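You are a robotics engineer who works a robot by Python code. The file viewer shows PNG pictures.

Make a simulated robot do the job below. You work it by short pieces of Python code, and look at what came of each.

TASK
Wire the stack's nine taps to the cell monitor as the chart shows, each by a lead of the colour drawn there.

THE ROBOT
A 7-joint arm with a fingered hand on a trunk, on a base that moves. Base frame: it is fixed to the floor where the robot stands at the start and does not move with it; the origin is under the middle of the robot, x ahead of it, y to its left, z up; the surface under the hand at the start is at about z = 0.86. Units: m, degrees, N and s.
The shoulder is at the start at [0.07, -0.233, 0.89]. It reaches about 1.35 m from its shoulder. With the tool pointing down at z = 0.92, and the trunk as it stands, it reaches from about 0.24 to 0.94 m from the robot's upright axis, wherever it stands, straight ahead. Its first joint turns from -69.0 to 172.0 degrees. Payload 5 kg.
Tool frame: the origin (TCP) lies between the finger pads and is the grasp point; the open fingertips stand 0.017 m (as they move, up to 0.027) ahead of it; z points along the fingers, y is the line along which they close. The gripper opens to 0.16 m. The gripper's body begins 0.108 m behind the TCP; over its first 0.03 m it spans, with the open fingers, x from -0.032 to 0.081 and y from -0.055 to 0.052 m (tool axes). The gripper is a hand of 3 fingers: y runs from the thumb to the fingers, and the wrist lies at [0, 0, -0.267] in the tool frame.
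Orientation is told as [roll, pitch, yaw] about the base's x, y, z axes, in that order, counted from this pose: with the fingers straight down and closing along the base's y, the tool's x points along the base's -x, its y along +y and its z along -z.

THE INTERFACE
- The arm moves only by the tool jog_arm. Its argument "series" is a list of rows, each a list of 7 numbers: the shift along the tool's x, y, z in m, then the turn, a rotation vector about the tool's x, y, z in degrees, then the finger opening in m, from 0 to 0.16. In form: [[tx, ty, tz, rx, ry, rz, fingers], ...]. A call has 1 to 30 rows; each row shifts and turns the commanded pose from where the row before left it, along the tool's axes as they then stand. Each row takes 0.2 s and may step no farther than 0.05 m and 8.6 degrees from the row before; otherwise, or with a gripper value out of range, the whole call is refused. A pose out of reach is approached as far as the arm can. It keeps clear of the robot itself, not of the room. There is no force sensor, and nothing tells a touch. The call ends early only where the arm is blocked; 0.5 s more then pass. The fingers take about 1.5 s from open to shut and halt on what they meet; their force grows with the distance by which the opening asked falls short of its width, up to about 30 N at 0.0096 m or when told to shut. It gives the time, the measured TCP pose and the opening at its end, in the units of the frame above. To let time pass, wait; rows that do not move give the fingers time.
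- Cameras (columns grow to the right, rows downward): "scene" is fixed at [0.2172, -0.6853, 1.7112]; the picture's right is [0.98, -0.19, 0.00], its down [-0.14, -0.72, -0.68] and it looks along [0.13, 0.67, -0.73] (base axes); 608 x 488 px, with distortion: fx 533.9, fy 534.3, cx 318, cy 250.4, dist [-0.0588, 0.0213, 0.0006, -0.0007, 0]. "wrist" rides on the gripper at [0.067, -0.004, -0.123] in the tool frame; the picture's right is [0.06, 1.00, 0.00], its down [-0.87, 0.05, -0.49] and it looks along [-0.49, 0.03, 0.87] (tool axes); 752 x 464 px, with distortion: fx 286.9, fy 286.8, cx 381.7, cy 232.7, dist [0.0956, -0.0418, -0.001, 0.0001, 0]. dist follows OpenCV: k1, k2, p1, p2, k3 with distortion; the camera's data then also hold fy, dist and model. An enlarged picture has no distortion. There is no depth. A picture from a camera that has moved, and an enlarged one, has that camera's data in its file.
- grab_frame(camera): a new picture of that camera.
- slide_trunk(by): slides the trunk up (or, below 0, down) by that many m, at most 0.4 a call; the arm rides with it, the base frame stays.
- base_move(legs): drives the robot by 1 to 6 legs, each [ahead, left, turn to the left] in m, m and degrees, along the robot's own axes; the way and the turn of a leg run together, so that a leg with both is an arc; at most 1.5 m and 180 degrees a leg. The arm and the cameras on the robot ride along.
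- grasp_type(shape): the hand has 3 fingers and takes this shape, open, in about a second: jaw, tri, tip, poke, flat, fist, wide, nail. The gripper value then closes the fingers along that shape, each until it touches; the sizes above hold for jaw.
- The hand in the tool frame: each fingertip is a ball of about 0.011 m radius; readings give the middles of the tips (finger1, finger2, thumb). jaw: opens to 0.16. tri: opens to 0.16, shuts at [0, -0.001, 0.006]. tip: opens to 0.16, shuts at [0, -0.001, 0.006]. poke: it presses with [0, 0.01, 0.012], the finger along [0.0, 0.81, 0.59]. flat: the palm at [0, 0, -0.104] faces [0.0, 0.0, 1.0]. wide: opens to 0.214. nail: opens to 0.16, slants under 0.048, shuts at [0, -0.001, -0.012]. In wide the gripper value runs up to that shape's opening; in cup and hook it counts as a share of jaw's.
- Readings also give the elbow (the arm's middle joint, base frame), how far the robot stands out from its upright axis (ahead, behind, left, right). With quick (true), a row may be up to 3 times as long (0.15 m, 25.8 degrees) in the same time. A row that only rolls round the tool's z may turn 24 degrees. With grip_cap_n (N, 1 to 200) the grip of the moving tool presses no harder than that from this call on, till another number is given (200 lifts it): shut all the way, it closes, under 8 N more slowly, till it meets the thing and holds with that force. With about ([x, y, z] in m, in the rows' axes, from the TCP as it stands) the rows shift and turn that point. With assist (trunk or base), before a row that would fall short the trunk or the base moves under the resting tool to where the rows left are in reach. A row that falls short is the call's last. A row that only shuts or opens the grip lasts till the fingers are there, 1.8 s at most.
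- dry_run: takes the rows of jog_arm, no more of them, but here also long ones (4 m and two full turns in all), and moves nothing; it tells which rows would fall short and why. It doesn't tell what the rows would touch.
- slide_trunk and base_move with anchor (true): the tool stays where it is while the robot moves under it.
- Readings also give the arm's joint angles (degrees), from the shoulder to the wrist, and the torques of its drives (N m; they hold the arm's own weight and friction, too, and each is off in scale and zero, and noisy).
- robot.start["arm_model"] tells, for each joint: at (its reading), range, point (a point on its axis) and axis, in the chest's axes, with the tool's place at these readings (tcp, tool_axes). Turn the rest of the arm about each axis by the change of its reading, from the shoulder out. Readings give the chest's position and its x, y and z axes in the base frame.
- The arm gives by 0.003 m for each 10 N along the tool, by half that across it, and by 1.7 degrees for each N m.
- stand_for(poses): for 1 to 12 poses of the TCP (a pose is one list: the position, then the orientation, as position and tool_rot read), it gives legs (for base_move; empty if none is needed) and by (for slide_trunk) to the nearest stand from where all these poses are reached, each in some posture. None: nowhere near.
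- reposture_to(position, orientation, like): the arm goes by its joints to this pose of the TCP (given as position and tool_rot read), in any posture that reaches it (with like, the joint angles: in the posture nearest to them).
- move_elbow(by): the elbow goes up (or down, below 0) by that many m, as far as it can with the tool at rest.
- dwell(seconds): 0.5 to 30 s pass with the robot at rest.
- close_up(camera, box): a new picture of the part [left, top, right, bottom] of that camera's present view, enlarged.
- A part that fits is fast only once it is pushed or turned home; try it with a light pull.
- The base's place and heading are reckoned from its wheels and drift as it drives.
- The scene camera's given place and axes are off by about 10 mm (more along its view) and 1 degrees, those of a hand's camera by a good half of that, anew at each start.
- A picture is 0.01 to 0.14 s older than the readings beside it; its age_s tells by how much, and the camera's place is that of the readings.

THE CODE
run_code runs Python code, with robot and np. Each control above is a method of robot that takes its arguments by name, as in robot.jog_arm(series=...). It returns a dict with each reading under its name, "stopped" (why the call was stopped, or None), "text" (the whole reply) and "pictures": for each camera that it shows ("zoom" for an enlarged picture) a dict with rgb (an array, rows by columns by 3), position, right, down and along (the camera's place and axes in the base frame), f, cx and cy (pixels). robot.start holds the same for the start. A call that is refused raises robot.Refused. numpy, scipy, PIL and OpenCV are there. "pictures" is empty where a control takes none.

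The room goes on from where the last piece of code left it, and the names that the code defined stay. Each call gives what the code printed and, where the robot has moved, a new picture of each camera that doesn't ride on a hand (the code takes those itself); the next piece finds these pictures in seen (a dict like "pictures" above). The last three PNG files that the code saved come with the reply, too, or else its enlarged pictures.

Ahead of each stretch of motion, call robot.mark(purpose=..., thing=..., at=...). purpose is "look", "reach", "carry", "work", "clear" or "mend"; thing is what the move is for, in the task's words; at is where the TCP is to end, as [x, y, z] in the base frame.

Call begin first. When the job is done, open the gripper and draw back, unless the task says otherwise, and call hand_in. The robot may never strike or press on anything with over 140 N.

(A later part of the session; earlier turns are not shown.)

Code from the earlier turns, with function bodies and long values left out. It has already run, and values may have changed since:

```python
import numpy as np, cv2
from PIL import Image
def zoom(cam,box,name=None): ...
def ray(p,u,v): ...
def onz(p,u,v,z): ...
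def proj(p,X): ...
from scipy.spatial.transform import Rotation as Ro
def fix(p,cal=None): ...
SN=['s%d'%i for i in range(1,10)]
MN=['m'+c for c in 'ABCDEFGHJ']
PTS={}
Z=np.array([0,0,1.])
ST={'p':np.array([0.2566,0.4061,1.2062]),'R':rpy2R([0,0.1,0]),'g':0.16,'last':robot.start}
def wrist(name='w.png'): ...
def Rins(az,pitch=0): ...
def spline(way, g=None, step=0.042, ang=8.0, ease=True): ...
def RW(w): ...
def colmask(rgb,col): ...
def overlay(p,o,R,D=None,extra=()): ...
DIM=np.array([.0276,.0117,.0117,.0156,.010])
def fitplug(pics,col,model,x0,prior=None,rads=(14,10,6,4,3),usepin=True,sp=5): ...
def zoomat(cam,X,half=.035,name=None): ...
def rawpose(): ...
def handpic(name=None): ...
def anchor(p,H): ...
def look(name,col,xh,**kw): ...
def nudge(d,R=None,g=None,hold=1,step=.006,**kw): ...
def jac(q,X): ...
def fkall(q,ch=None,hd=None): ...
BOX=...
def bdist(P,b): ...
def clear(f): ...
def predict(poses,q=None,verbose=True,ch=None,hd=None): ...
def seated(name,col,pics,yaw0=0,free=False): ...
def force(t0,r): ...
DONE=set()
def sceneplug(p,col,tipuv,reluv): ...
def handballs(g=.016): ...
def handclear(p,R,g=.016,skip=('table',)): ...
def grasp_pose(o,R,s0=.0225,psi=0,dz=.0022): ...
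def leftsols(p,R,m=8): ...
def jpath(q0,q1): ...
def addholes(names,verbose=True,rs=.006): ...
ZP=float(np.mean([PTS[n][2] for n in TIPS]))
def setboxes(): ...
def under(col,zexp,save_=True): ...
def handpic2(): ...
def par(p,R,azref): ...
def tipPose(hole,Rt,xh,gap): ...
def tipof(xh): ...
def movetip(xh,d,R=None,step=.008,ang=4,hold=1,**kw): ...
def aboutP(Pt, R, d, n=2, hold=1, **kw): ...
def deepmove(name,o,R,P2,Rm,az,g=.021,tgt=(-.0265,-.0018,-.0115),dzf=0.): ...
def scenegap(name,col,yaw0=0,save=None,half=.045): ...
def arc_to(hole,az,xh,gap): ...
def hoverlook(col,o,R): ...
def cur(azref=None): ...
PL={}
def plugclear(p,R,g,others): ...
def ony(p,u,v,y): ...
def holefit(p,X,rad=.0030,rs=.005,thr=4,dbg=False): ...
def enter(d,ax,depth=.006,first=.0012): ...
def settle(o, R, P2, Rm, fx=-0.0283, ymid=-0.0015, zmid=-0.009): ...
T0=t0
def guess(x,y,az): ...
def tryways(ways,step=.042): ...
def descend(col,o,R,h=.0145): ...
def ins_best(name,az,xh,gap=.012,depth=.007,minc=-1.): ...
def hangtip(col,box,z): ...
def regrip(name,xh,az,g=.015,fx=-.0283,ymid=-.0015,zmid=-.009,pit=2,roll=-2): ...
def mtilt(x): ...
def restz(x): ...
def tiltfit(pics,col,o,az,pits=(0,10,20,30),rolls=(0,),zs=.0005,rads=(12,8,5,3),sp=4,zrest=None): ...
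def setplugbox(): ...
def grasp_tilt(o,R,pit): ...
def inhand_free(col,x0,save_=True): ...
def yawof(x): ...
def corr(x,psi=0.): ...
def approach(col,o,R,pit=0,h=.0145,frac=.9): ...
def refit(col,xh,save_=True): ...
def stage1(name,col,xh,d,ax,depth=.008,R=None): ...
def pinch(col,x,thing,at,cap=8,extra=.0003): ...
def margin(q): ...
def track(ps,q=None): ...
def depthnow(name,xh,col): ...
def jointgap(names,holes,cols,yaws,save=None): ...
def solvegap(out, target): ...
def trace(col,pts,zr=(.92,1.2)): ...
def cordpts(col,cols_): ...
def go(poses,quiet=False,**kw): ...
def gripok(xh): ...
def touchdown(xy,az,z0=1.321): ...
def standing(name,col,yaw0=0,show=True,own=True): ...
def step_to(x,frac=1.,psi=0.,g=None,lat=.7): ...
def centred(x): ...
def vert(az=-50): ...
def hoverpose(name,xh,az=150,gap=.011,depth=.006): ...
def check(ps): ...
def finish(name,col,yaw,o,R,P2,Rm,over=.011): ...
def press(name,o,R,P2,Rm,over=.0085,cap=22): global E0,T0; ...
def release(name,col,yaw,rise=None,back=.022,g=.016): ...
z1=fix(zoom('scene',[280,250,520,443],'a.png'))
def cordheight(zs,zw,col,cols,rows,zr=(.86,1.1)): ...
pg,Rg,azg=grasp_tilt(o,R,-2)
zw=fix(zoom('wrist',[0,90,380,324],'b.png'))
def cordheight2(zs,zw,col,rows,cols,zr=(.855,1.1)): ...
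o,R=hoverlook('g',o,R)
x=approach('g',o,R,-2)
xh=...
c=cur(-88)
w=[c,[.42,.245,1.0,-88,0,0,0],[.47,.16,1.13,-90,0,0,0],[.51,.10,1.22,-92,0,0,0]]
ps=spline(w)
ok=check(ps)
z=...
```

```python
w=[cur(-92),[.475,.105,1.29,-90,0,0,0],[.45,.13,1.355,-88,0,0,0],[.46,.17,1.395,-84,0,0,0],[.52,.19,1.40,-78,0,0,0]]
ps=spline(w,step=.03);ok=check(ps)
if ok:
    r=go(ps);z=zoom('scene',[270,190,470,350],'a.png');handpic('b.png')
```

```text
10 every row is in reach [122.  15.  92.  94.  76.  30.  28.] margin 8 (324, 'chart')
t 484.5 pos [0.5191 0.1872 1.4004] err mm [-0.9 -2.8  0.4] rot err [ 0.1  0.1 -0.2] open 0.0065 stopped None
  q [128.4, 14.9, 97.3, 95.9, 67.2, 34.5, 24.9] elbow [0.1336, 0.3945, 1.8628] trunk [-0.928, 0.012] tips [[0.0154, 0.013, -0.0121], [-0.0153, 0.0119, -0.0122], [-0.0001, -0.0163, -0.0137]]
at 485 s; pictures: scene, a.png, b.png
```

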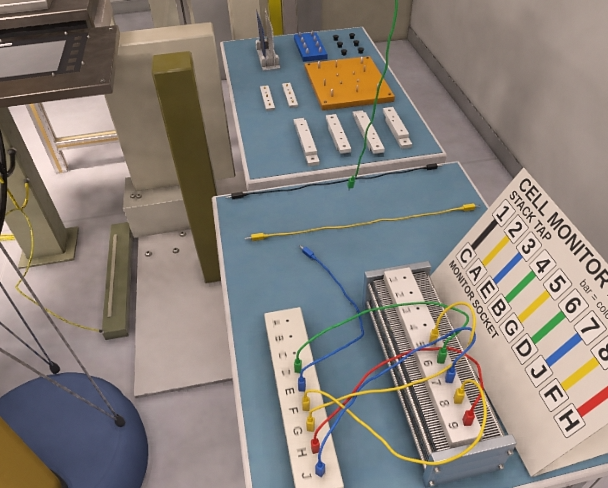

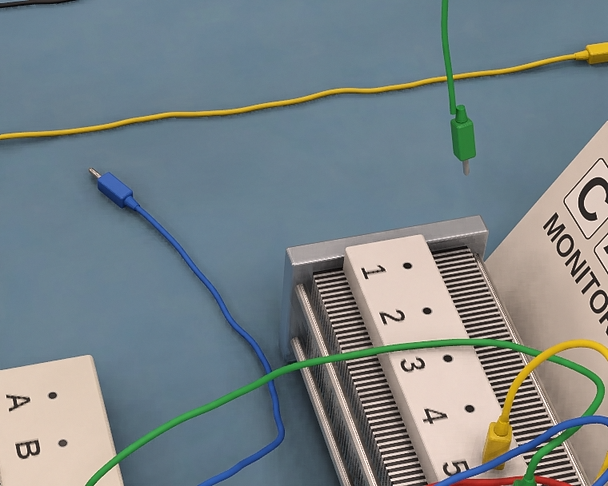

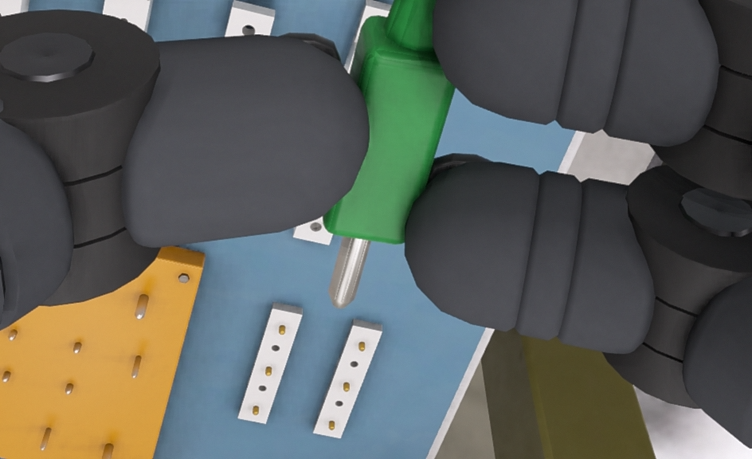

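```python
import time
ST['last']=robot.dwell(seconds=4)
L=[]
for i in range(8):
    t=hangtip('g',(320,165,470,265),.96);L.append(t);print(None if t is None else np.round(t,3))
xh=refit('g',xh)
```

```text
[0.545 0.068 0.96 ]
[0.541 0.072 0.96 ]
[0.539 0.076 0.96 ]
[0.537 0.078 0.96 ]
[0.535 0.08  0.96 ]
[0.534 0.082 0.96 ]
[0.532 0.084 0.96 ]
[0.531 0.086 0.96 ]
g in hand [-17.7  -2.8  -4.9] [ 2.8 -1.1  7.5] tip [-33.2  -4.8  -5.3] 102 92 0.28
at 494 s; pictures: scene, a.png
```

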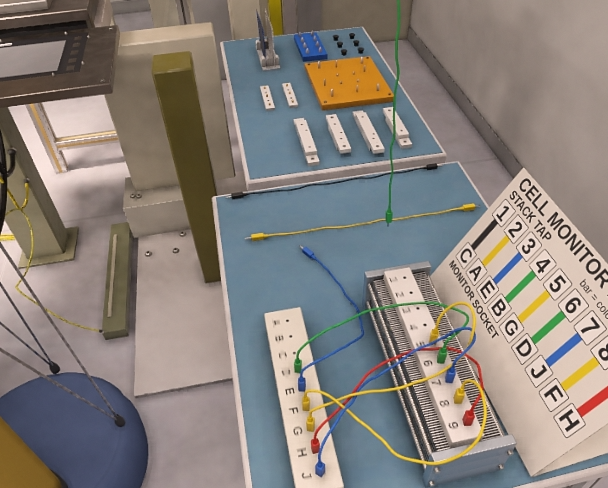

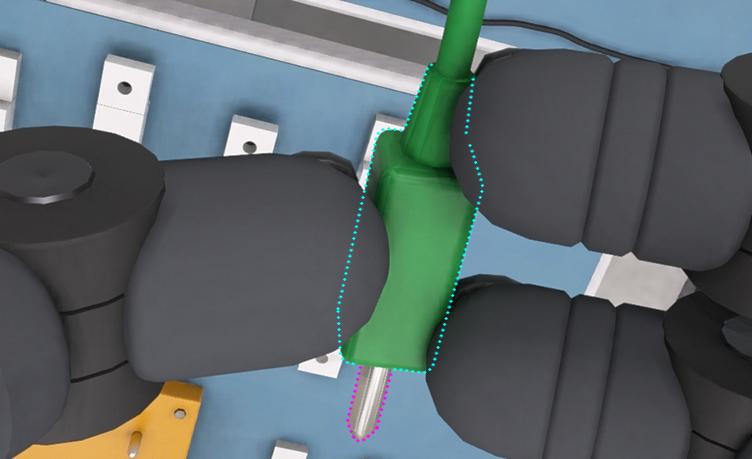

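```python
print(hangtip('g',(320,165,470,265),.965))
ph,Rh,e=hoverpose('s4',xh);print(e)
P,w0=touchdown((.553,.20),-80)
w=[w0,[.558,.085,1.235,-73,28,0,0],[.555,-.055,1.15,-53,62,0,0],[.53,-.16,1.07,-34,85,e[5],0],e[:6]+[0]]
ps=spline(w);print(check(P+ps))
print(min(handclear(p,R_,.007)[0][1] for p,R_,g in ps))
```

```text
[0.5202 0.0914 0.965 ]
tilt 2.4 pitch 0.5 roll -6.0 [('strip', -1.1), ('s5', 7.7), ('stack', 12.9)]
[0.5060761983409747, -0.19547382406508187, 1.015479838881358, -30.0, 89.5, -6.000000000000002, 0.0]
21 every row is in reach [ 32.   1. 117. 102. -25. -11.  57.] margin 17 (46, 'stack')
True
10.1
at 496 s; pictures: scene
```

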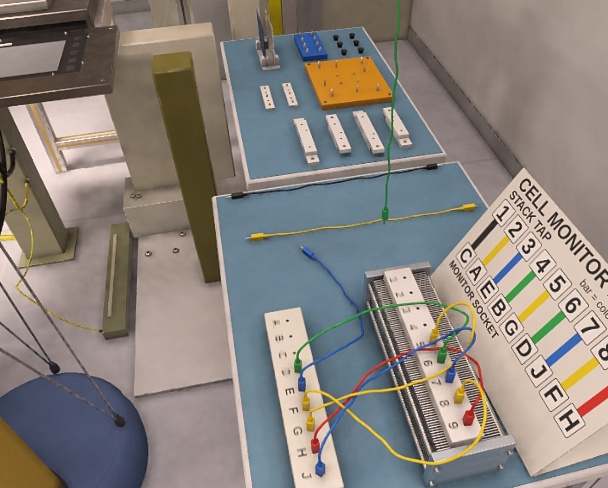

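```python
P,w0=touchdown((.558,.208),-80)
w=[w0,[.56,.09,1.235,-73,28,0,0],[.555,-.055,1.15,-53,62,0,0],[.53,-.16,1.07,-34,85,e[5],0],e[:6]+[0]]
ps=spline(w)
if check(P+ps):
    robot.mark(purpose="carry",thing="second green lead's plug to tap 4",at=[float(v) for v in ph])
    r=go(P+ps+[ps[-1]])
    xh,d,ax=look('s4','g',xh,sig=(.001,.001,.001,.1,.05,.1))
```

```text
21 every row is in reach [ 32.   1. 117. 102. -25. -11.  57.] margin 17 (46, 'stack')
t 501.4 pos [ 0.5019 -0.1948  1.0123] err mm [-4.2  0.7 -3.2] rot err [ 0.2 -0.1  0.1] open 0.0053 stopped None
  q [34.5, 2.2, 119.5, 102.1, -28.2, -11.9, 55.5] elbow [-0.035, 0.3465, 1.0651] trunk [-0.928, 0.012] tips [[0.0143, 0.0117, -0.0124], [-0.0152, 0.0134, -0.0118], [0.0002, -0.015, -0.0135]]
hand [-18.5  -2.6  -4.1] [ 2.7 -3.3  7.1] (wrist only [-18.2  -2.7  -4.4] [ 2.1 -2.8  7. ] ) 104 95 0.27 anchor [ 0.5 -1.4  1.3] sd [0.2 0.  0.2]
tip-hole mm [-3.2  0.3  7.2] front-hole [-2.4 -0.5 22.7] lean deg [ 2.8 -3.1] tcp [ 0.5028 -0.1978  1.0118]
at 501 s; pictures: scene, a.png, b.png
```

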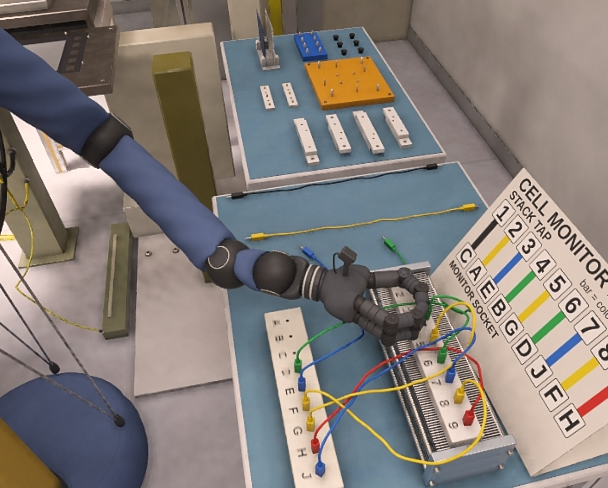

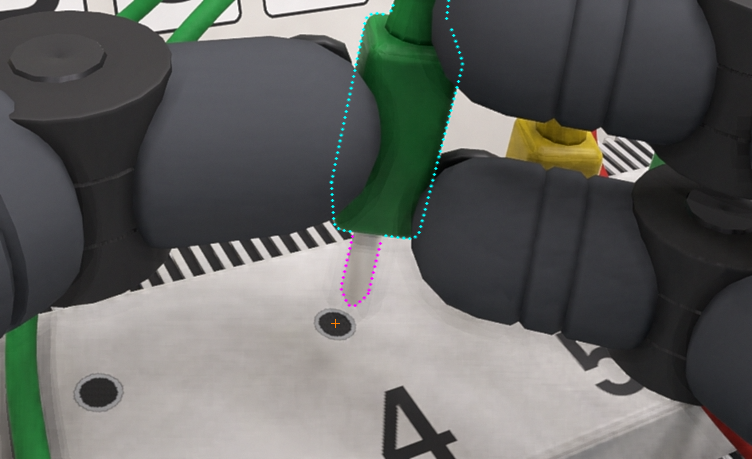

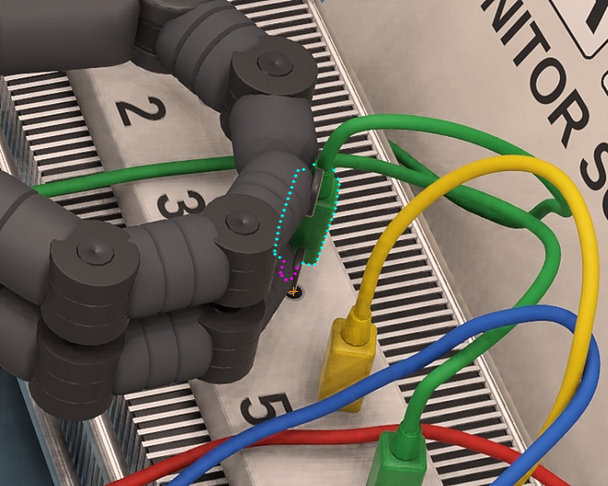

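```python
Rn=Rins(150,-.5)@Ro.from_rotvec([0,0,np.radians(-6)]).as_matrix()
xh2,d,ax,d2=stage1('s4','g',xh,d,ax,depth=.008,R=Rn)
```

```text
hand [-18.8  -2.6  -3.7] [ 2.8 -3.6  7.2] (wrist only [-18.7  -2.6  -4. ] [ 2.9 -4.4  7.3] ) 92 83 0.26 anchor [ 0.7 -0.9  1.2] sd [0.2 0.1 0.2]
tip-hole mm [0.8 0.2 3.2] front-hole [ 1.4 -0.5 18.8] lean deg [ 2.3 -2.6] tcp [ 0.5061 -0.1973  1.0083]
t 503.1 pos [ 0.5047 -0.1973  1.    ] err mm [-3.  -1.8 -0. ] rot err [-0.  -0.1 -0.2] open 0.0042 stopped None
  q [33.6, 2.3, 119.6, 99.8, -28.6, -9.1, 55.1] elbow [-0.0359, 0.3376, 1.0591] trunk [-0.928, 0.012] tips [[0.0152, 0.0099, -0.012], [-0.0149, 0.0126, -0.0109], [-0.0005, -0.0143, -0.0143]]
  force on hand N [-1.6  1.4  6. ]
hand [-17.9  -2.5  -3.6] [ 1.7 -3.7  8.8] tip-hole [ 1.3 -0.2 -4. ] lean [ 1.6 -4.1] anchor [ 0.8 -0.8  1.1] 29 25
at 503 s; pictures: scene, b.png, a.png
```

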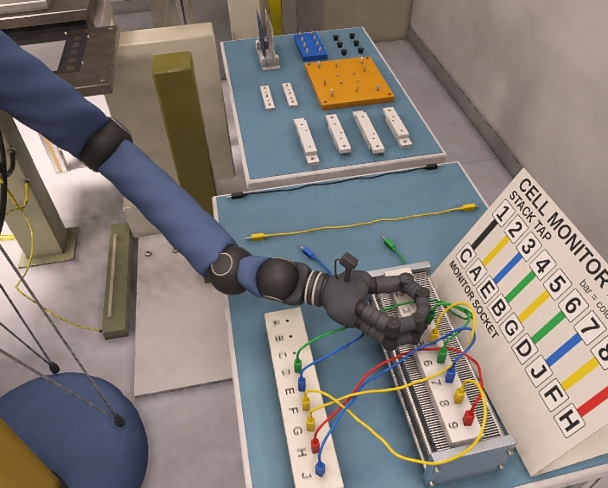

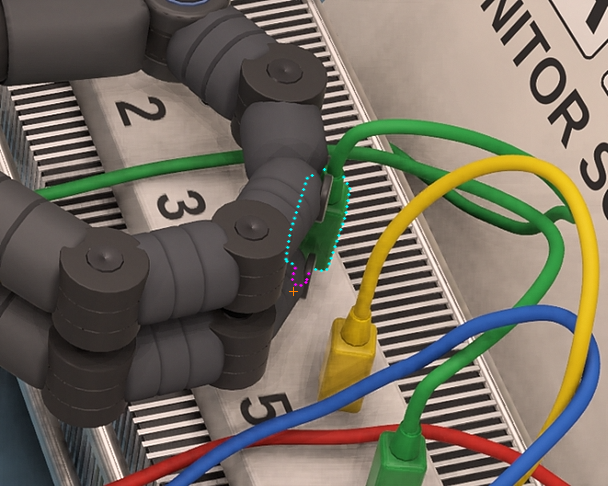

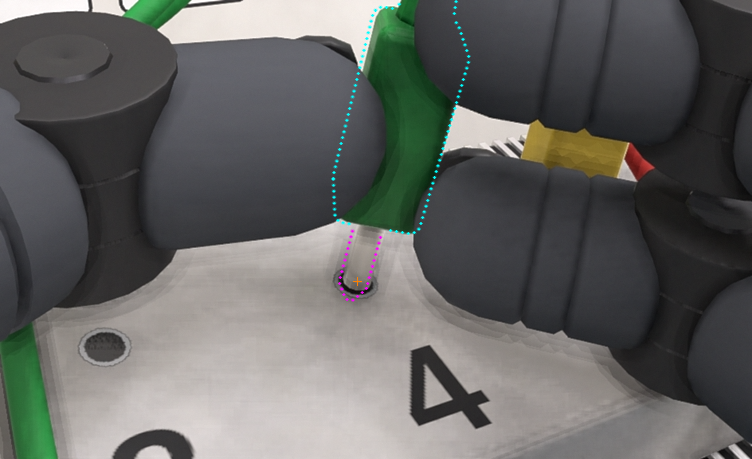

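```python
zw=handpic2();Pm,Rm=rawpose();zs=zoomat('scene',PTS['s4']+[0,0,.022],.035)
a=dict(zw);e_=np.array([.0008,-.0008,.0011]);a['position']=zw['position']+e_;P2=Pm+e_
H=PTS['s4'];res=[]
def model(x):
    R=Ro.from_rotvec([x[2],x[3],0]).as_matrix()@Rins(180+np.degrees(x[1]));return H+R[:,0]*x[0]+[x[4],x[5],0],R,DIM
for g0 in (.010,.013):
  for y in (-.7,-.45):
    for tl in (0,.15):
        x0=np.array([g0,y,.07,tl,0,0])
        try: x,info=fitplug([a,zs],'g',model,x0,prior=lambda x:np.r_[x[2:4]/.2,x[4:]/.0004],rads=(14,8,5,3),usepin=False)
        except Exception as ex: continue
        res.append((info['inl'],x));print(np.round(x[0]*1000,1),np.round(np.degrees(x[1:4]),1),np.round(x[4:]*1000,1),info['n'],info['inl'],info['med'])
x=max(res,key=lambda t:t[0])[1];o,R,_=model(x)
print('in tool',np.round(Rm.T@(o-P2)*1000,1),np.round(np.degrees(Ro.from_matrix(Rm.T@R).as_rotvec()),1))
Image.fromarray(overlay(a,o,R,extra=[H])).save('a.png');Image.fromarray(overlay(zs,o,R,extra=[H])).save('b.png')
```

```text
15.4 [-45.5  10.4   9.2] [-0.  0.] 11 8 0.61
19.5 [-39.4  13.7   7.8] [ 0.  -0.1] 11 8 0.29
16.7 [5.6 4.9 6.3] [-0.  0.] 13 10 0.67
11.3 [-30.9   7.8   6.6] [ 0. -0.] 21 21 0.24
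24.3 [-35.1  12.7   6.3] [ 0. -0.] 7 5 0.42
23.1 [-39.4  16.4   4.1] [ 0. -0.] 10 8 0.34
11.3 [-31.5   7.8   6.6] [ 0. -0.] 22 21 0.2
18.4 [-47.2  11.5   6.5] [ 0. -0.] 8 7 0.47
in tool [-18.3  -2.1  -3.7] [ -0.4 -10.1   9.4]
at 503 s; pictures: a.png, b.png
```

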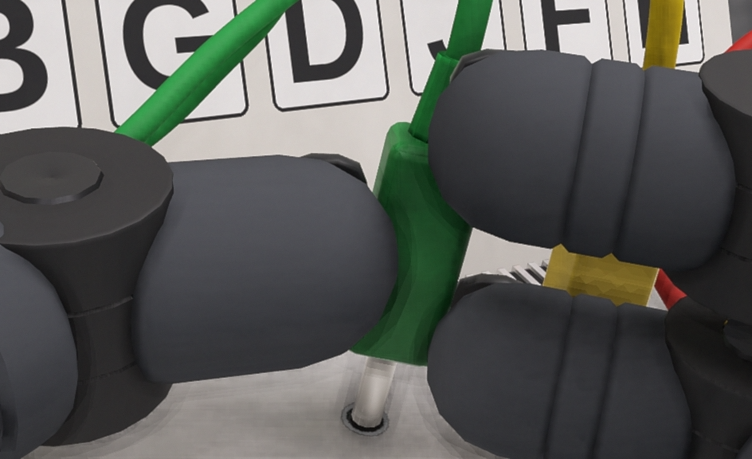

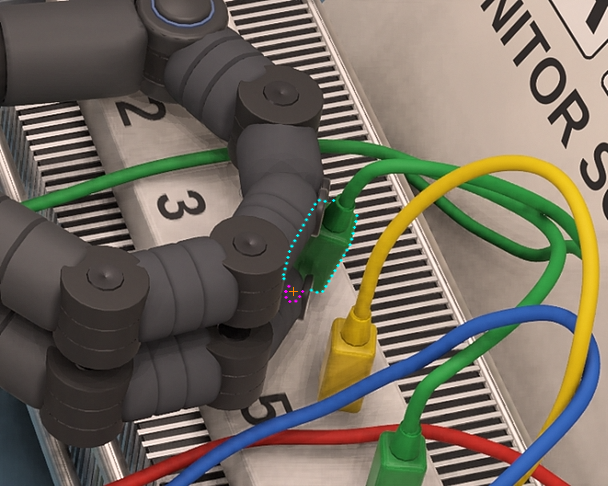

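```python
print(P2,handclear(P2,Rm,.005),ST['p'],np.round(np.degrees(R[:2,0]),1))
B=handballs(.005);Pw=P2+B[:,:3]@Rm.T;dd=bdist(Pw,BOX['strip'])-B[:,3]
for i in np.argsort(dd)[:6]: print(np.round(B[i]*1000,1),np.round(Pw[i],4),round(dd[i]*1000,1))
for f in (0,.3,.5,.7,1):
    rv=np.cross(R[:,0],Z)*f;Q=Ro.from_rotvec(rv).as_matrix();p=H+Q@(P2-H)
    print(f,np.round((p-P2)*1000,1),handclear(p,Q@Rm,.005))
```

```text
[ 0.5063 -0.1981  1.0001] [('strip', 0.0), ('s5', 8.0), ('stack', 14.0)] [ 0.5077 -0.1955  1.    ] [ 6.6 -7.8]
[  0.  -57.2 -63.7  23. ] [ 0.4795 -0.117   0.9936] 0.0
[  0.  -57.2 -63.7  21. ] [ 0.4795 -0.117   0.9936] 2.0
[  0.  -52.4 -53.8  21.2] [ 0.4857 -0.1261  0.9942] 2.4
[  0.  -52.9 -77.8  21. ] [ 0.4652 -0.1137  0.994 ] 2.6
[-15.   35.5 -24.   13.5] [ 0.4672 -0.2181  0.9887] 4.6
[-15.   35.5 -24.   13.5] [ 0.4672 -0.2181  0.9887] 4.6
0 [0. 0. 0.] [('strip', 0.0), ('s5', 8.0), ('stack', 14.0)]
0.3 [-1.   1.2  0.3] [('strip', -3.9), ('s5', 8.9), ('stack', 10.1)]
0.5 [-1.7  2.   0.4] [('strip', -6.6), ('stack', 7.4), ('s5', 9.4)]
0.7 [-2.4  2.8  0.5] [('strip', -9.3), ('stack', 3.9), ('s5', 10.0)]
1 [-3.4  4.   0.5] [('strip', -13.3), ('stack', -1.8), ('s5', 10.9)]
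at 503 s; pictures: none, as the robot has not moved
```

```python
a0=R[:,0];out=[]
for yaw in (0,6,10,14,18,22,26,30):
    best=None
    for lx in np.arange(-1,8.1,1):
        for ly in np.arange(-8,1.1,1):
            at=np.array([np.tan(np.radians(lx)),np.tan(np.radians(ly)),1]);at/=np.linalg.norm(at)
            Q1=Ro.from_rotvec([0,0,np.radians(yaw)]).as_matrix();a1=Q1@a0;Q=Ro.from_rotvec(np.cross(a1,at)).as_matrix()@Q1
            p=H+Q@(P2-H)-at*.002;cl=handclear(p,Q@Rm,.005)
            if cl[0][1]>=-.3 and (best is None or np.hypot(lx,ly)<best[0]): best=(np.hypot(lx,ly),lx,ly,cl,Q,p)
    if best: print(yaw,best[:4]);out.append((yaw,best))
    else: print(yaw,None)
```

```text
0 None
6 None
10 (np.float64(11.313708498984761), np.float64(8.0), np.float64(-8.0), [('strip', -0.0), ('s5', 4.1), ('stack', 13.9)])
14 (np.float64(10.0), np.float64(6.0), np.float64(-8.0), [('strip', -0.0), ('s5', 2.7), ('stack', 11.6)])
18 (np.float64(9.219544457292887), np.float64(6.0), np.float64(-7.0), [('strip', -0.1), ('s5', 0.8), ('stack', 11.1)])
22 None
26 None
30 None
at 503 s; pictures: none, as the robot has not moved
```

```python
p0=ST['p'].copy();R0=ST['R']
r=go([(p0,R0,.009),(p0+[.001,-.0005,.001],R0,.012),(p0+[.002,-.001,.003],R0,.014),(p0+[.002,-.001,.003],R0,.014)])
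o,R,P2,Rm=standing('s4','g',-30)
```

```text
t 504.7 pos [ 0.5079 -0.1967  1.0013] err mm [-1.8 -0.2 -1.7] rot err [ 0.  -0.   0.2] open 0.0137 stopped None
  q [33.7, 2.5, 119.5, 99.9, -28.5, -9.3, 55.1] elbow [-0.0383, 0.3386, 1.0597] trunk [-0.928, 0.012] tips [[0.0152, 0.0178, -0.0122], [-0.0155, 0.0181, -0.011], [-0.0007, -0.0183, -0.0141]]
s4 gap mm 12.67 yaw -28 tilt [1.8 0.1] off [0.   0.03] 98 92 0.28 sd 0.4
anchors [[0.2, -2.5, 1.1], [-0.3, -2.0, 1.1]] plug in tool [-18.3  -2.1  -7.8] [ 2.  -1.4  7.4] tcp [ 0.5085 -0.1989  1.0017]
at 505 s; pictures: scene, a.png, b.png
```

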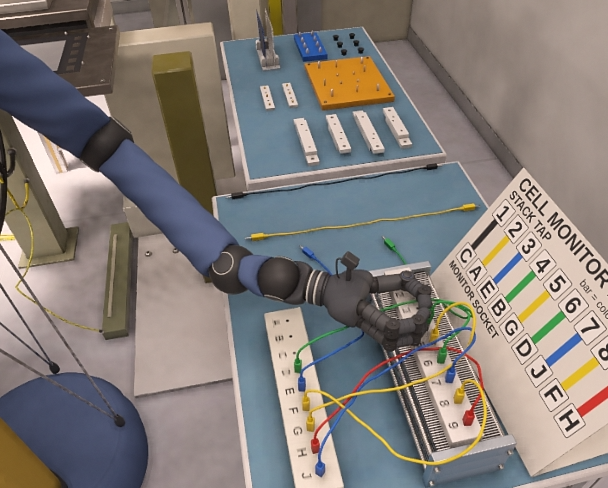

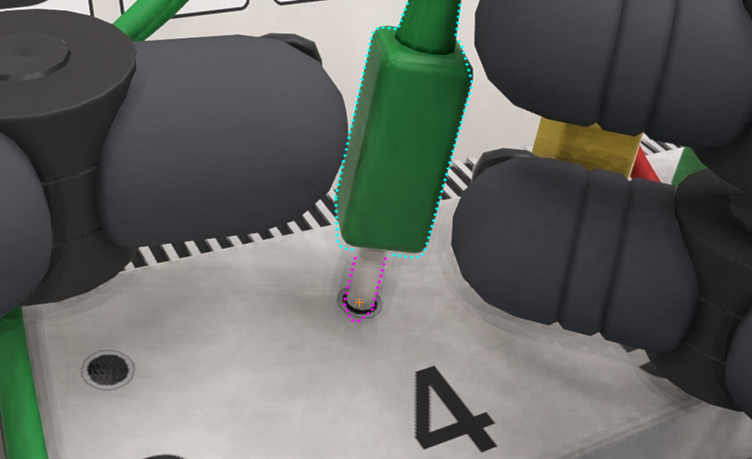

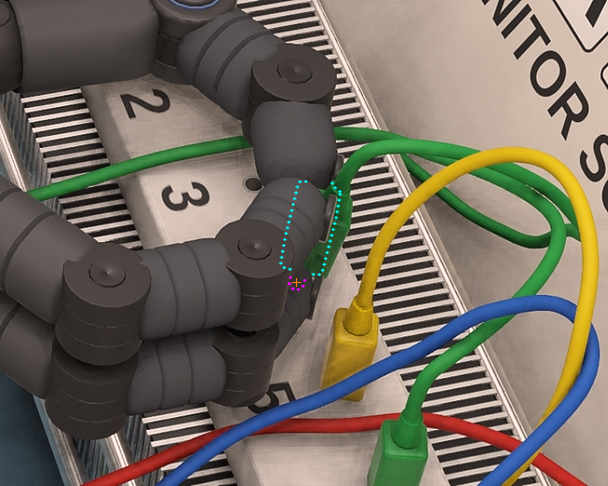

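```python
def standing2(name,col,yaw0,gaps=(.009,.012),tl=((0,0),(.05,.1),(.1,.15))):
    H=PTS[name];zw=handpic();Pm,Rm=rawpose();zs=zoomat('scene',H+[0,0,.018],.035)
    N=SN if name[0]=='s' else MN;i=N.index(name);sh=[]
    for j in (i-1,i+1,i):
        if 0<=j<9 and (N[j] not in DONE or j==i):
            u=proj(zw,PTS[N[j]])[0]
            if 20<u[0]<730 and 20<u[1]<440:
                h=holefit(zw,PTS[N[j]])
                if h is not None and h[1]>(.85 if j!=i else .7):
                    o,d=ray(zw,*h[0]);sh.append((PTS[N[j]]-o)-((PTS[N[j]]-o)@d)*d)
    e=sh[-1] if sh else np.array([.0004,-.0019,.0009]);a=dict(zw);a['position']=zw['position']+e;P2=Pm+e
    def model(x):
        R=Ro.from_rotvec([x[2],x[3],0]).as_matrix()@Rins(180+np.degrees(x[1]));return H+R[:,0]*x[0]+[x[4],x[5],0],R,DIM
    res=[]
    for g0 in gaps:
        for t in tl:
            try: x,info=fitplug([a,zs],col,model,np.array([g0,np.radians(yaw0),*t,0,0]),prior=lambda x:np.r_[x[2:4]/.2,x[4:]/.0003],rads=(14,8,5,3),usepin=False)
            except Exception as ex: continue
            res.append((info['inl'],x));print(np.round(x[0]*1000,1),np.round(np.degrees(x[1:4]),1),np.round(x[4:]*1000,1),info['n'],info['inl'],info['med'])
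    x=max(res,key=lambda t:t[0])[1];o,R,_=model(x)
    print('in tool',np.round(Rm.T@(o-P2)*1000,1),np.round(np.degrees(Ro.from_matrix(Rm.T@R).as_rotvec()),1))
    Image.fromarray(overlay(a,o,R,extra=[H])).save('a.png');Image.fromarray(overlay(zs,o,R,extra=[H])).save('b.png')
    return o,R,P2,Rm
o,R,P2,Rm=standing2('s4','g',-28)
```

```text
11.4 [-24.2   5.6   4.9] [0. 0.] 136 129 0.25
11.4 [-24.2   5.6   4.8] [0. 0.] 136 129 0.26
11.4 [-24.2   5.6   4.8] [0. 0.] 136 129 0.26
11.4 [-24.2   5.6   4.8] [0. 0.] 136 129 0.26
11.4 [-24.2   5.6   4.8] [0. 0.] 136 129 0.25
11.4 [-24.2   5.6   4.8] [0. 0.] 136 129 0.27
in tool [-19.8  -1.9  -5.9] [ 6.  -7.2  8.7]
at 505 s; pictures: a.png, b.png
```

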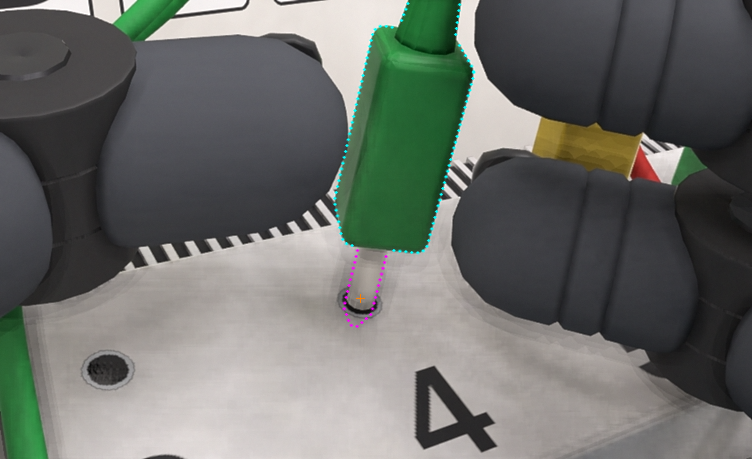

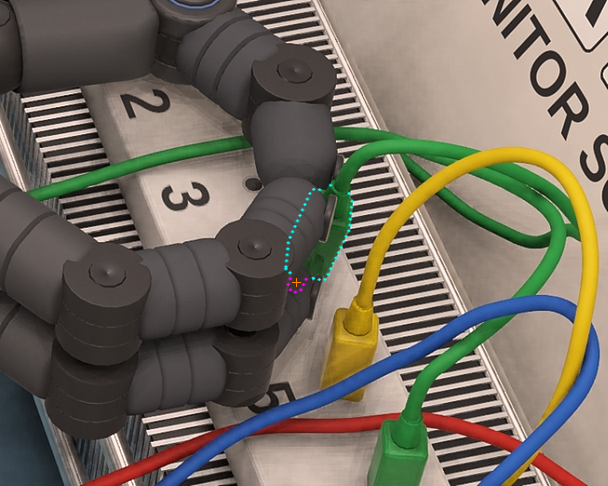

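```python
xh2=np.r_[Rm.T@(o-P2),Ro.from_matrix(Rm.T@R).as_rotvec()]
ps=regrip('s4',xh2,150,g=.014,fx=-.029,ymid=-.0012,zmid=-.008,pit=6,roll=-2)[2:]
r=go(ps)
o,R,P2,Rm=standing2('s4','g',-24,gaps=(.011,),tl=((.1,.08),));print(handclear(P2,Rm,.014), settle(o,R,P2,Rm,fx=-.029)*1000)
```

```text
move [ 3.9 -4.6  8.1] [('s5', 1.1), ('strip', 14.6)]
t 505.6 pos [ 0.5127 -0.2014  1.0111] err mm [-1.  -0.3 -0.1] rot err [-0.  -0.3 -0.2] open 0.0137 stopped None
  q [36.7, 4.0, 119.6, 103.2, -25.6, -18.9, 56.9] elbow [-0.0149, 0.3545, 1.0817] trunk [-0.928, 0.012] tips [[0.0152, 0.0178, -0.0122], [-0.0155, 0.0181, -0.011], [-0.0007, -0.0183, -0.0141]]
12.0 [-24.3   5.6   5. ] [0.1 0.1] 116 102 0.29
in tool [-28.6  -2.7  -8.9] [ 6.1 -1.2  4.3]
[('s5', 0.6), ('strip', 14.7), ('stack', 28.7)] [ 0.4114 -0.5877  0.3266]
at 506 s; pictures: scene, a.png, b.png
```

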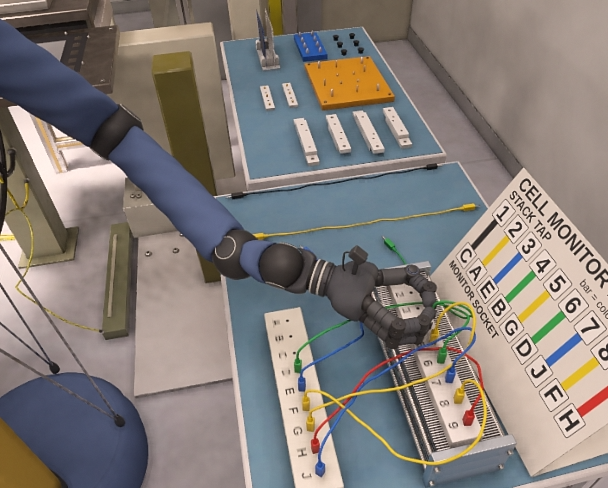

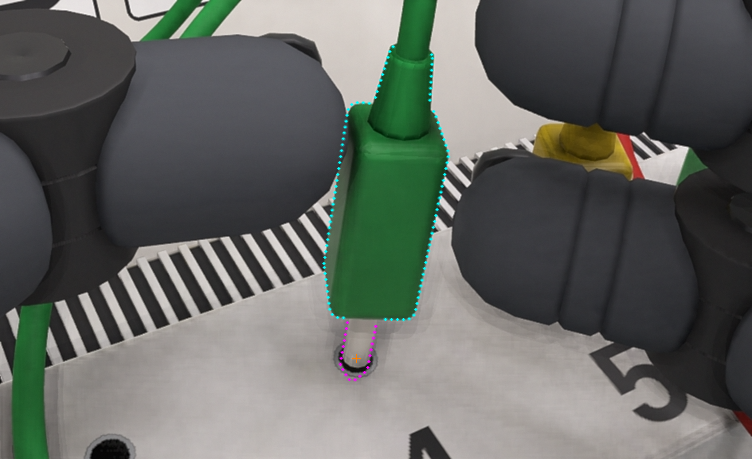

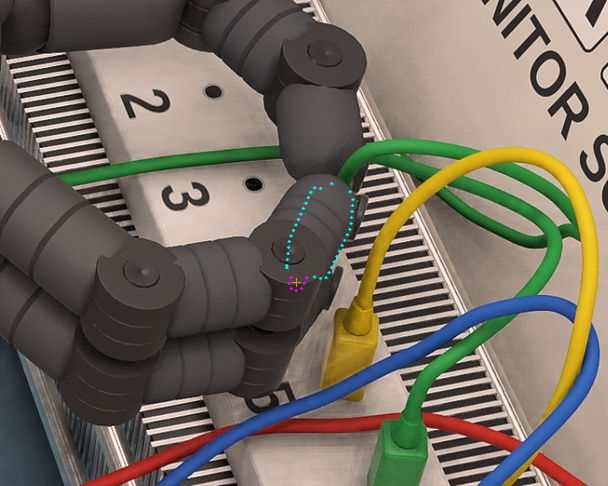

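```python
F,tr=press('s4',o,R,P2,Rm,over=.0105)
o,R,P2,Rm=standing('s4','g',-22,own=False)
```

```text
t 509.0 pos [ 0.5111 -0.1995  0.9975] err mm [-0.  -1.   8.4] rot err [-0.2 -0.5 -0.3] open 0.0027 stopped None
  q [36.1, 3.8, 119.8, 101.4, -25.5, -17.0, 56.6] elbow [-0.0148, 0.3512, 1.0774] trunk [-0.928, 0.012] tips [[0.0145, 0.0082, -0.0119], [-0.0144, 0.0127, -0.0119], [0.0005, -0.0146, -0.0139]]
  force on hand N [-1.5  1.7 20.5]
gap 11.9 travel [ -1.4   3.5 -12.1] yield 10.3
s4 gap mm 0.82 yaw -21 tilt [1.5 2.5] off [-0.01 -0.14] 75 70 0.36 sd 0.19
anchors [[0.4, -2.2, 0.8]] plug in tool [-27.7  -2.3  -8.6] [9.7 2.6 1.8] tcp [ 0.5109 -0.2015  0.9981]
at 509 s; pictures: scene, c.png, a.png, b.png
```

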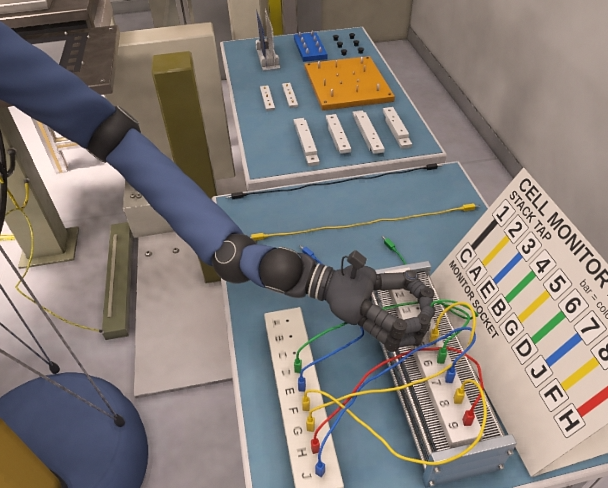

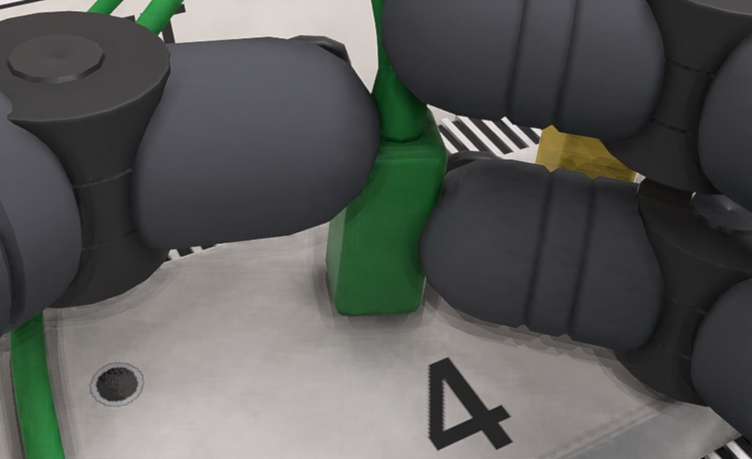

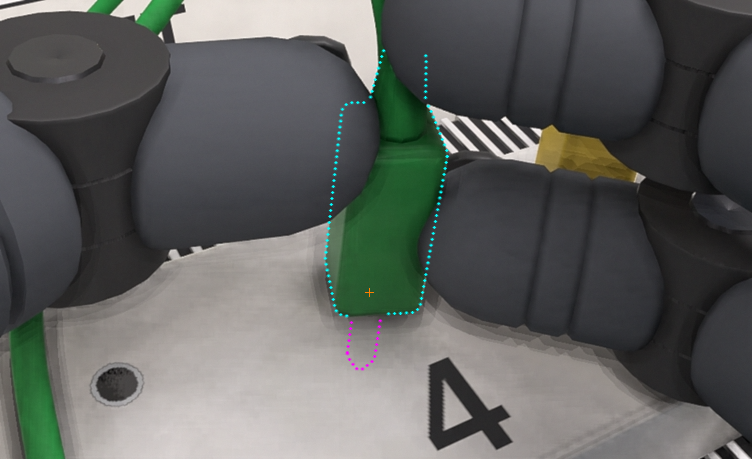

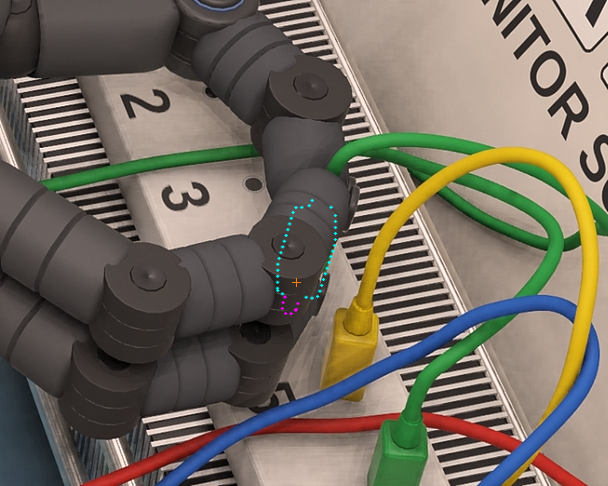

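```python
Pa,_=rawpose();r=nudge([-.001,.0005,-.003],quiet=True);F=force(T0,r)[2];print('extra',(rawpose()[0]-Pa)*1000)
o,R,P2,Rm=standing('s4','g',-22,own=False,show=False)
if o[2]-PTS['s4'][2]<.0009:
    o,R,P2,Rm=release('s4','g',-22)
```

```text
force on hand N [ 0.1  1.9 29. ]
extra [-0.7304 -0.5996 -0.6044]
s4 gap mm 0.7 yaw -20 tilt [1.2 1.7] off [-0.05 -0.15] 73 70 0.33 sd 0.19
anchors [[0.7, -1.5, 0.8]] plug in tool [-27.2  -2.4  -8.2] [10.   3.5  1.9] tcp [ 0.5105 -0.2014  0.9976]
rise 14.2
  force on hand N [-0.8 -0.7  0.5]
s4 gap mm 0.21 yaw -22 tilt [0.6 1.1] off [0.19 0.15] 132 118 0.32 sd 0.17
anchors [[0.5, -2.0, 1.0]] plug in tool [-32.7  -3.2  15.2] [8.2 4.7 1.4] tcp [ 0.4909 -0.1903  1.0049]
at 512 s; pictures: scene, a.png, b.png
```

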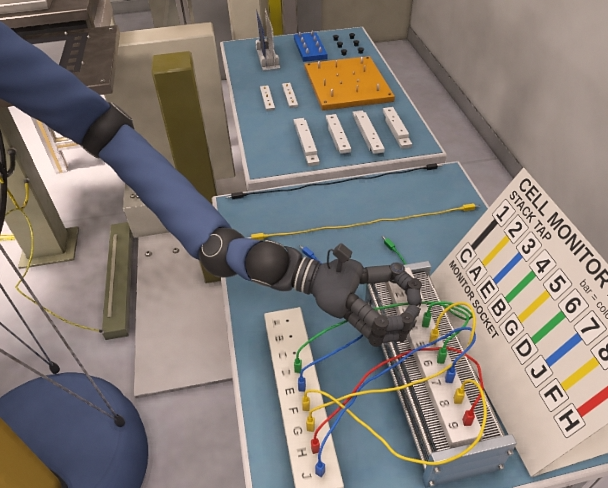

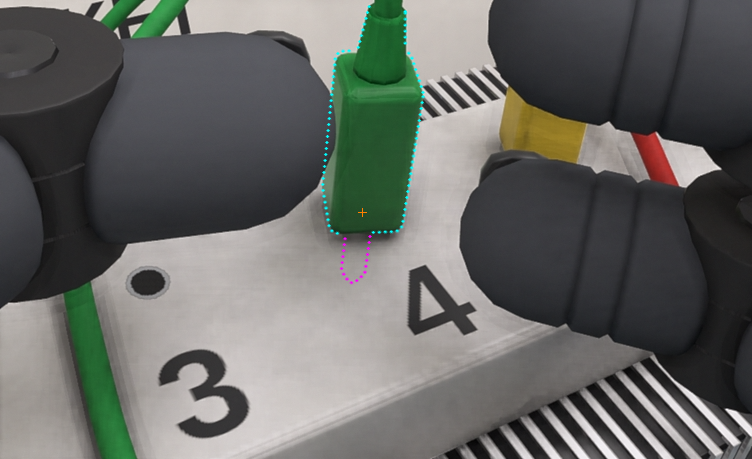

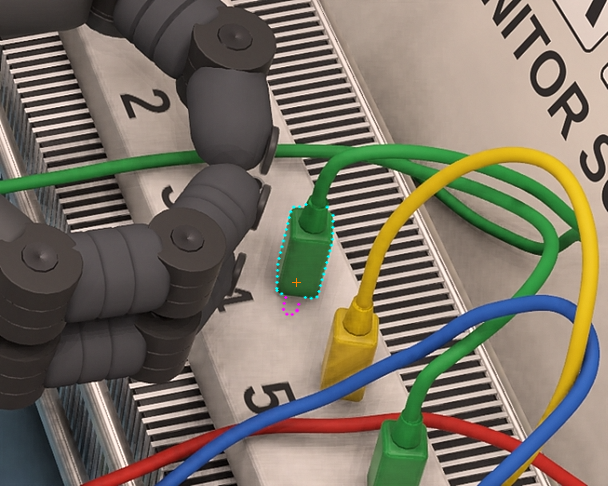

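```python
DONE.add('s4');setplugbox()
zf=fix(z);o,R=sceneplug(zf,'b',(92,171),(138,207));Image.fromarray(overlay(zf,o,R)).save('a.png');PL['B1b']=(o,R)
pg,Rg,azg=grasp_tilt(o,R,-2);print(pg,azg)
zw=handpic();zs=zoomat('scene',PTS['s3'],.035)
h=holefit(zw,PTS['s3']);oo,dd=ray(zw,*h[0]);zw['position']=zw['position']+(PTS['s3']-oo)-((PTS['s3']-oo)@dd)*dd
Mw=colmask(zw['rgb'],'g')
for v in (300,340,380,420,450):
    m=Mw[v,30:160];u=(m*np.arange(130)).sum()/m.sum()+30
    print(v,round(u),[np.round(onz(zw,u,v,zz),4).tolist() for zz in (.9723,.976)],'width px',round(m.sum()))
c=cur(-30)
w=[c,[.465,-.165,1.04,-34,80,-2,.019],[.41,-.04,1.07,-48,48,0,.019],[.365,.07,1.0,azg+2,10,0,.019],[pg[0],pg[1],.925,azg,-2,0,.019]]
ps=spline(w);print(check(ps));print(min(handclear(p,R_,.019)[0][1] for p,R_,g in ps))
```

```text
b front [0.3534 0.125  0.8666] az -61.0 pitch 0.7 40 38 0.26
[0.3607 0.1098 0.8611] -60.97625698318411
300 79 [[0.5012, -0.1482, 0.9723], [0.4979, -0.1474, 0.976]] width px 30
340 88 [[0.494, -0.1471, 0.9723], [0.4909, -0.1464, 0.976]] width px 32
380 97 [[0.4873, -0.1462, 0.9723], [0.4845, -0.1455, 0.976]] width px 34
420 107 [[0.481, -0.1455, 0.9723], [0.4784, -0.1447, 0.976]] width px 35
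450 116 [[0.4765, -0.1451, 0.9723], [0.4741, -0.1444, 0.976]] width px 36
14 every row is in reach [ 89.  23. 123. 108.  60. -10.  -5.] margin 20 (97, 'stack')
True
40.7
at 512 s; pictures: scene, a.png
```

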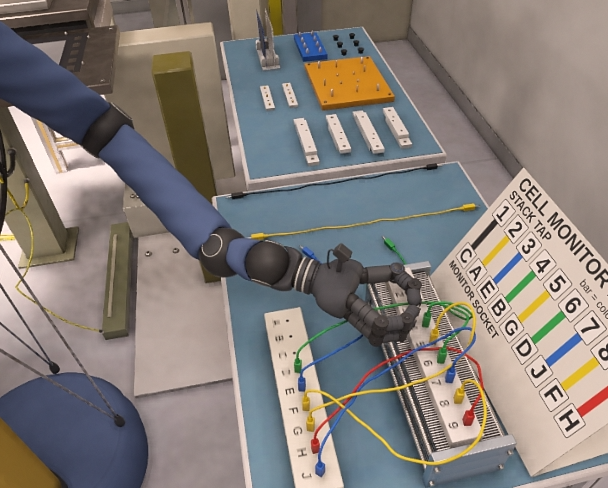

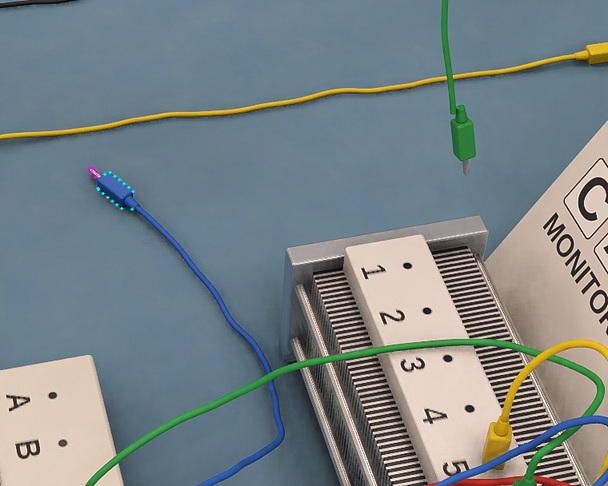

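```python
robot.mark(purpose="reach",thing="free plug of the blue lead from socket E",at=[float(v) for v in pg])
r=go(ps)
o,R=hoverlook('b',o,R)
x=approach('b',o,R,-2)
print(centred(x))
if centred(x): xh=pinch('b',x,"blue lead's plug to tap 3",PTS['s3']+[0,0,.025])
```

```text
t 515.5 pos [0.3621 0.1098 0.9227] err mm [ 1.4 -0.  -2.3] rot err [ 0.1 -0.  -0. ] open 0.0185 stopped None
  q [88.9, 22.7, 123.1, 107.9, 60.9, -10.8, -5.0] elbow [0.2279, 0.4384, 1.5102] trunk [-0.928, 0.012] tips [[0.0152, 0.02, -0.0124], [-0.0151, 0.0198, -0.0103], [0.0003, -0.021, -0.0137]]
b front [0.3534 0.1261 0.8665] az -60.8 pitch 0.5 124 117 0.44
b in hand [-17.6  -1.2  11. ] [-1.   2.5 -0.2] 143 125 0.34
corr [-0.6 -0.3 16. ] -0.2
b in hand [-17.6  -1.4  -2.2] [-0.5  2.1 -0.1] 149 139 0.3
corr [-0.6 -0.4  2.8] -0.1 None
True
t 520.5 pos [0.3596 0.1128 0.8847] err mm [-0.2  2.  -1.3] rot err [ 0.  -0.1 -0.1] open 0.0066 stopped None
  q [85.7, 22.9, 126.1, 105.2, 59.3, -12.8, -2.9] elbow [0.227, 0.4302, 1.4788] trunk [-0.923, 0.017] tips [[0.0154, 0.0134, -0.0104], [-0.0143, 0.013, -0.0117], [0.0005, -0.0161, -0.0141]]
b in hand [-17.7  -2.7  -6. ] [5.4 1.6 5.4] tip [-33.3  -4.1  -5.7] 111 100 0.3
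at 521 s; pictures: scene, a.png
```

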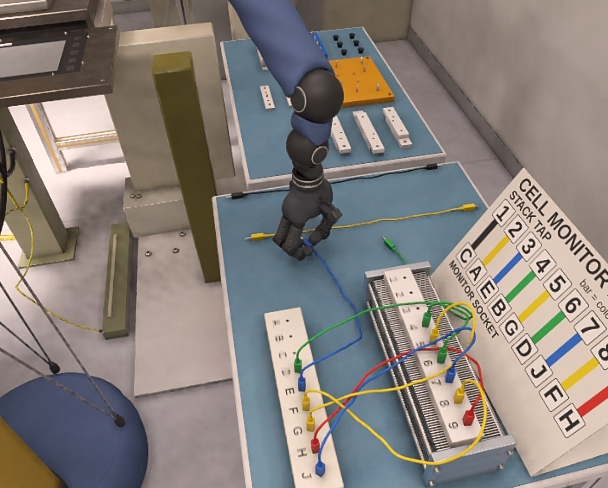

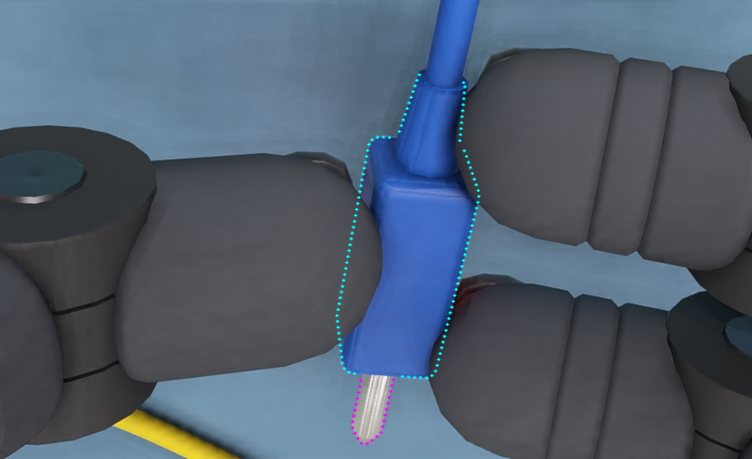

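```python
ph,Rh,e=hoverpose('s3',xh);print(e)
w=[cur(-61),[.362,.075,.97,-70,14,0,0],[.38,0.0,1.06,-80,55,0,0],[.415,-.08,1.075,-66,82,-2,0],[.465,-.135,1.05,-42,88,e[5],0],e[:6]+[0]]
ps=spline(w);ok=check(ps);print(min(handclear(p,R_,.007)[0][1] for p,R_,g in ps))
Q=track(ps);print(np.round(Q[::3]))
```

```text
tilt 0.2 pitch 1.5 roll -5.5 [('strip', 0.4), ('s4', 7.1), ('stack', 14.4)]
[0.5072136187719773, -0.15959806439444935, 1.0153572538932343, -30.0, 88.5, -5.5, 0.0]
17 every row is in reach [ 30.  -3. 110. 104. -18. -10.  59.] margin 15 (47, 'stack')
9.6
[[ 88.  19. 123. 110.  55. -13.   2.]
 [ 87.   7. 117. 117.  42.  -6.  20.]
 [ 80.  -2. 114. 114.  30.   9.  34.]
 [ 67.  -6. 112. 111.  18.  16.  39.]
 [ 51.  -8. 111. 111.   3.   5.  43.]
 [ 33.  -4. 110. 106. -15.  -9.  57.]]
at 521 s; pictures: scene
```

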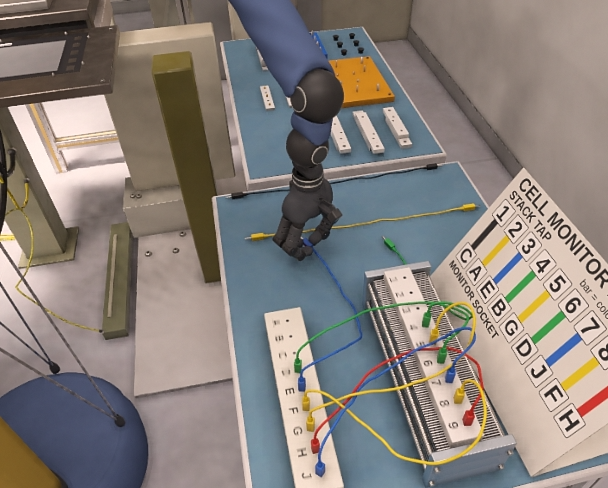

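```python
robot.mark(purpose="carry",thing="blue lead's plug to tap 3",at=[float(v) for v in ph])
r=go(ps+[ps[-1]])
xh,d,ax=look('s3','b',xh,sig=(.001,.001,.001,.1,.05,.1));z=zoom('scene',[290,240,490,400],'c.png')
```

```text
t 524.5 pos [ 0.5042 -0.1581  1.0134] err mm [-3.   1.5 -2. ] rot err [ 0.1 -0.2 -0.2] open 0.0065 stopped None
  q [30.0, -3.2, 109.3, 104.5, -16.7, -10.5, 59.1] elbow [-0.0947, 0.3405, 1.0391] trunk [-0.923, 0.017] tips [[0.0148, 0.0119, -0.0119], [-0.0156, 0.0127, -0.0124], [0.0002, -0.0159, -0.0135]]
hand [-18.5  -3.3  -6. ] [ 4.6 -1.4  7.4] (wrist only [-18.2  -3.3  -6.3] [ 3.8 -1.1  7.4] ) 97 84 0.44 anchor [ 0.  -1.9  1.2] sd [0.2 0.1 0.2]
tip-hole mm [-2.3  3.5 10.1] front-hole [-1.9  2.6 25.7] lean deg [ 1.6 -3.3] tcp [ 0.5049 -0.1605  1.0148]
at 525 s; pictures: scene, a.png, b.png, c.png
```

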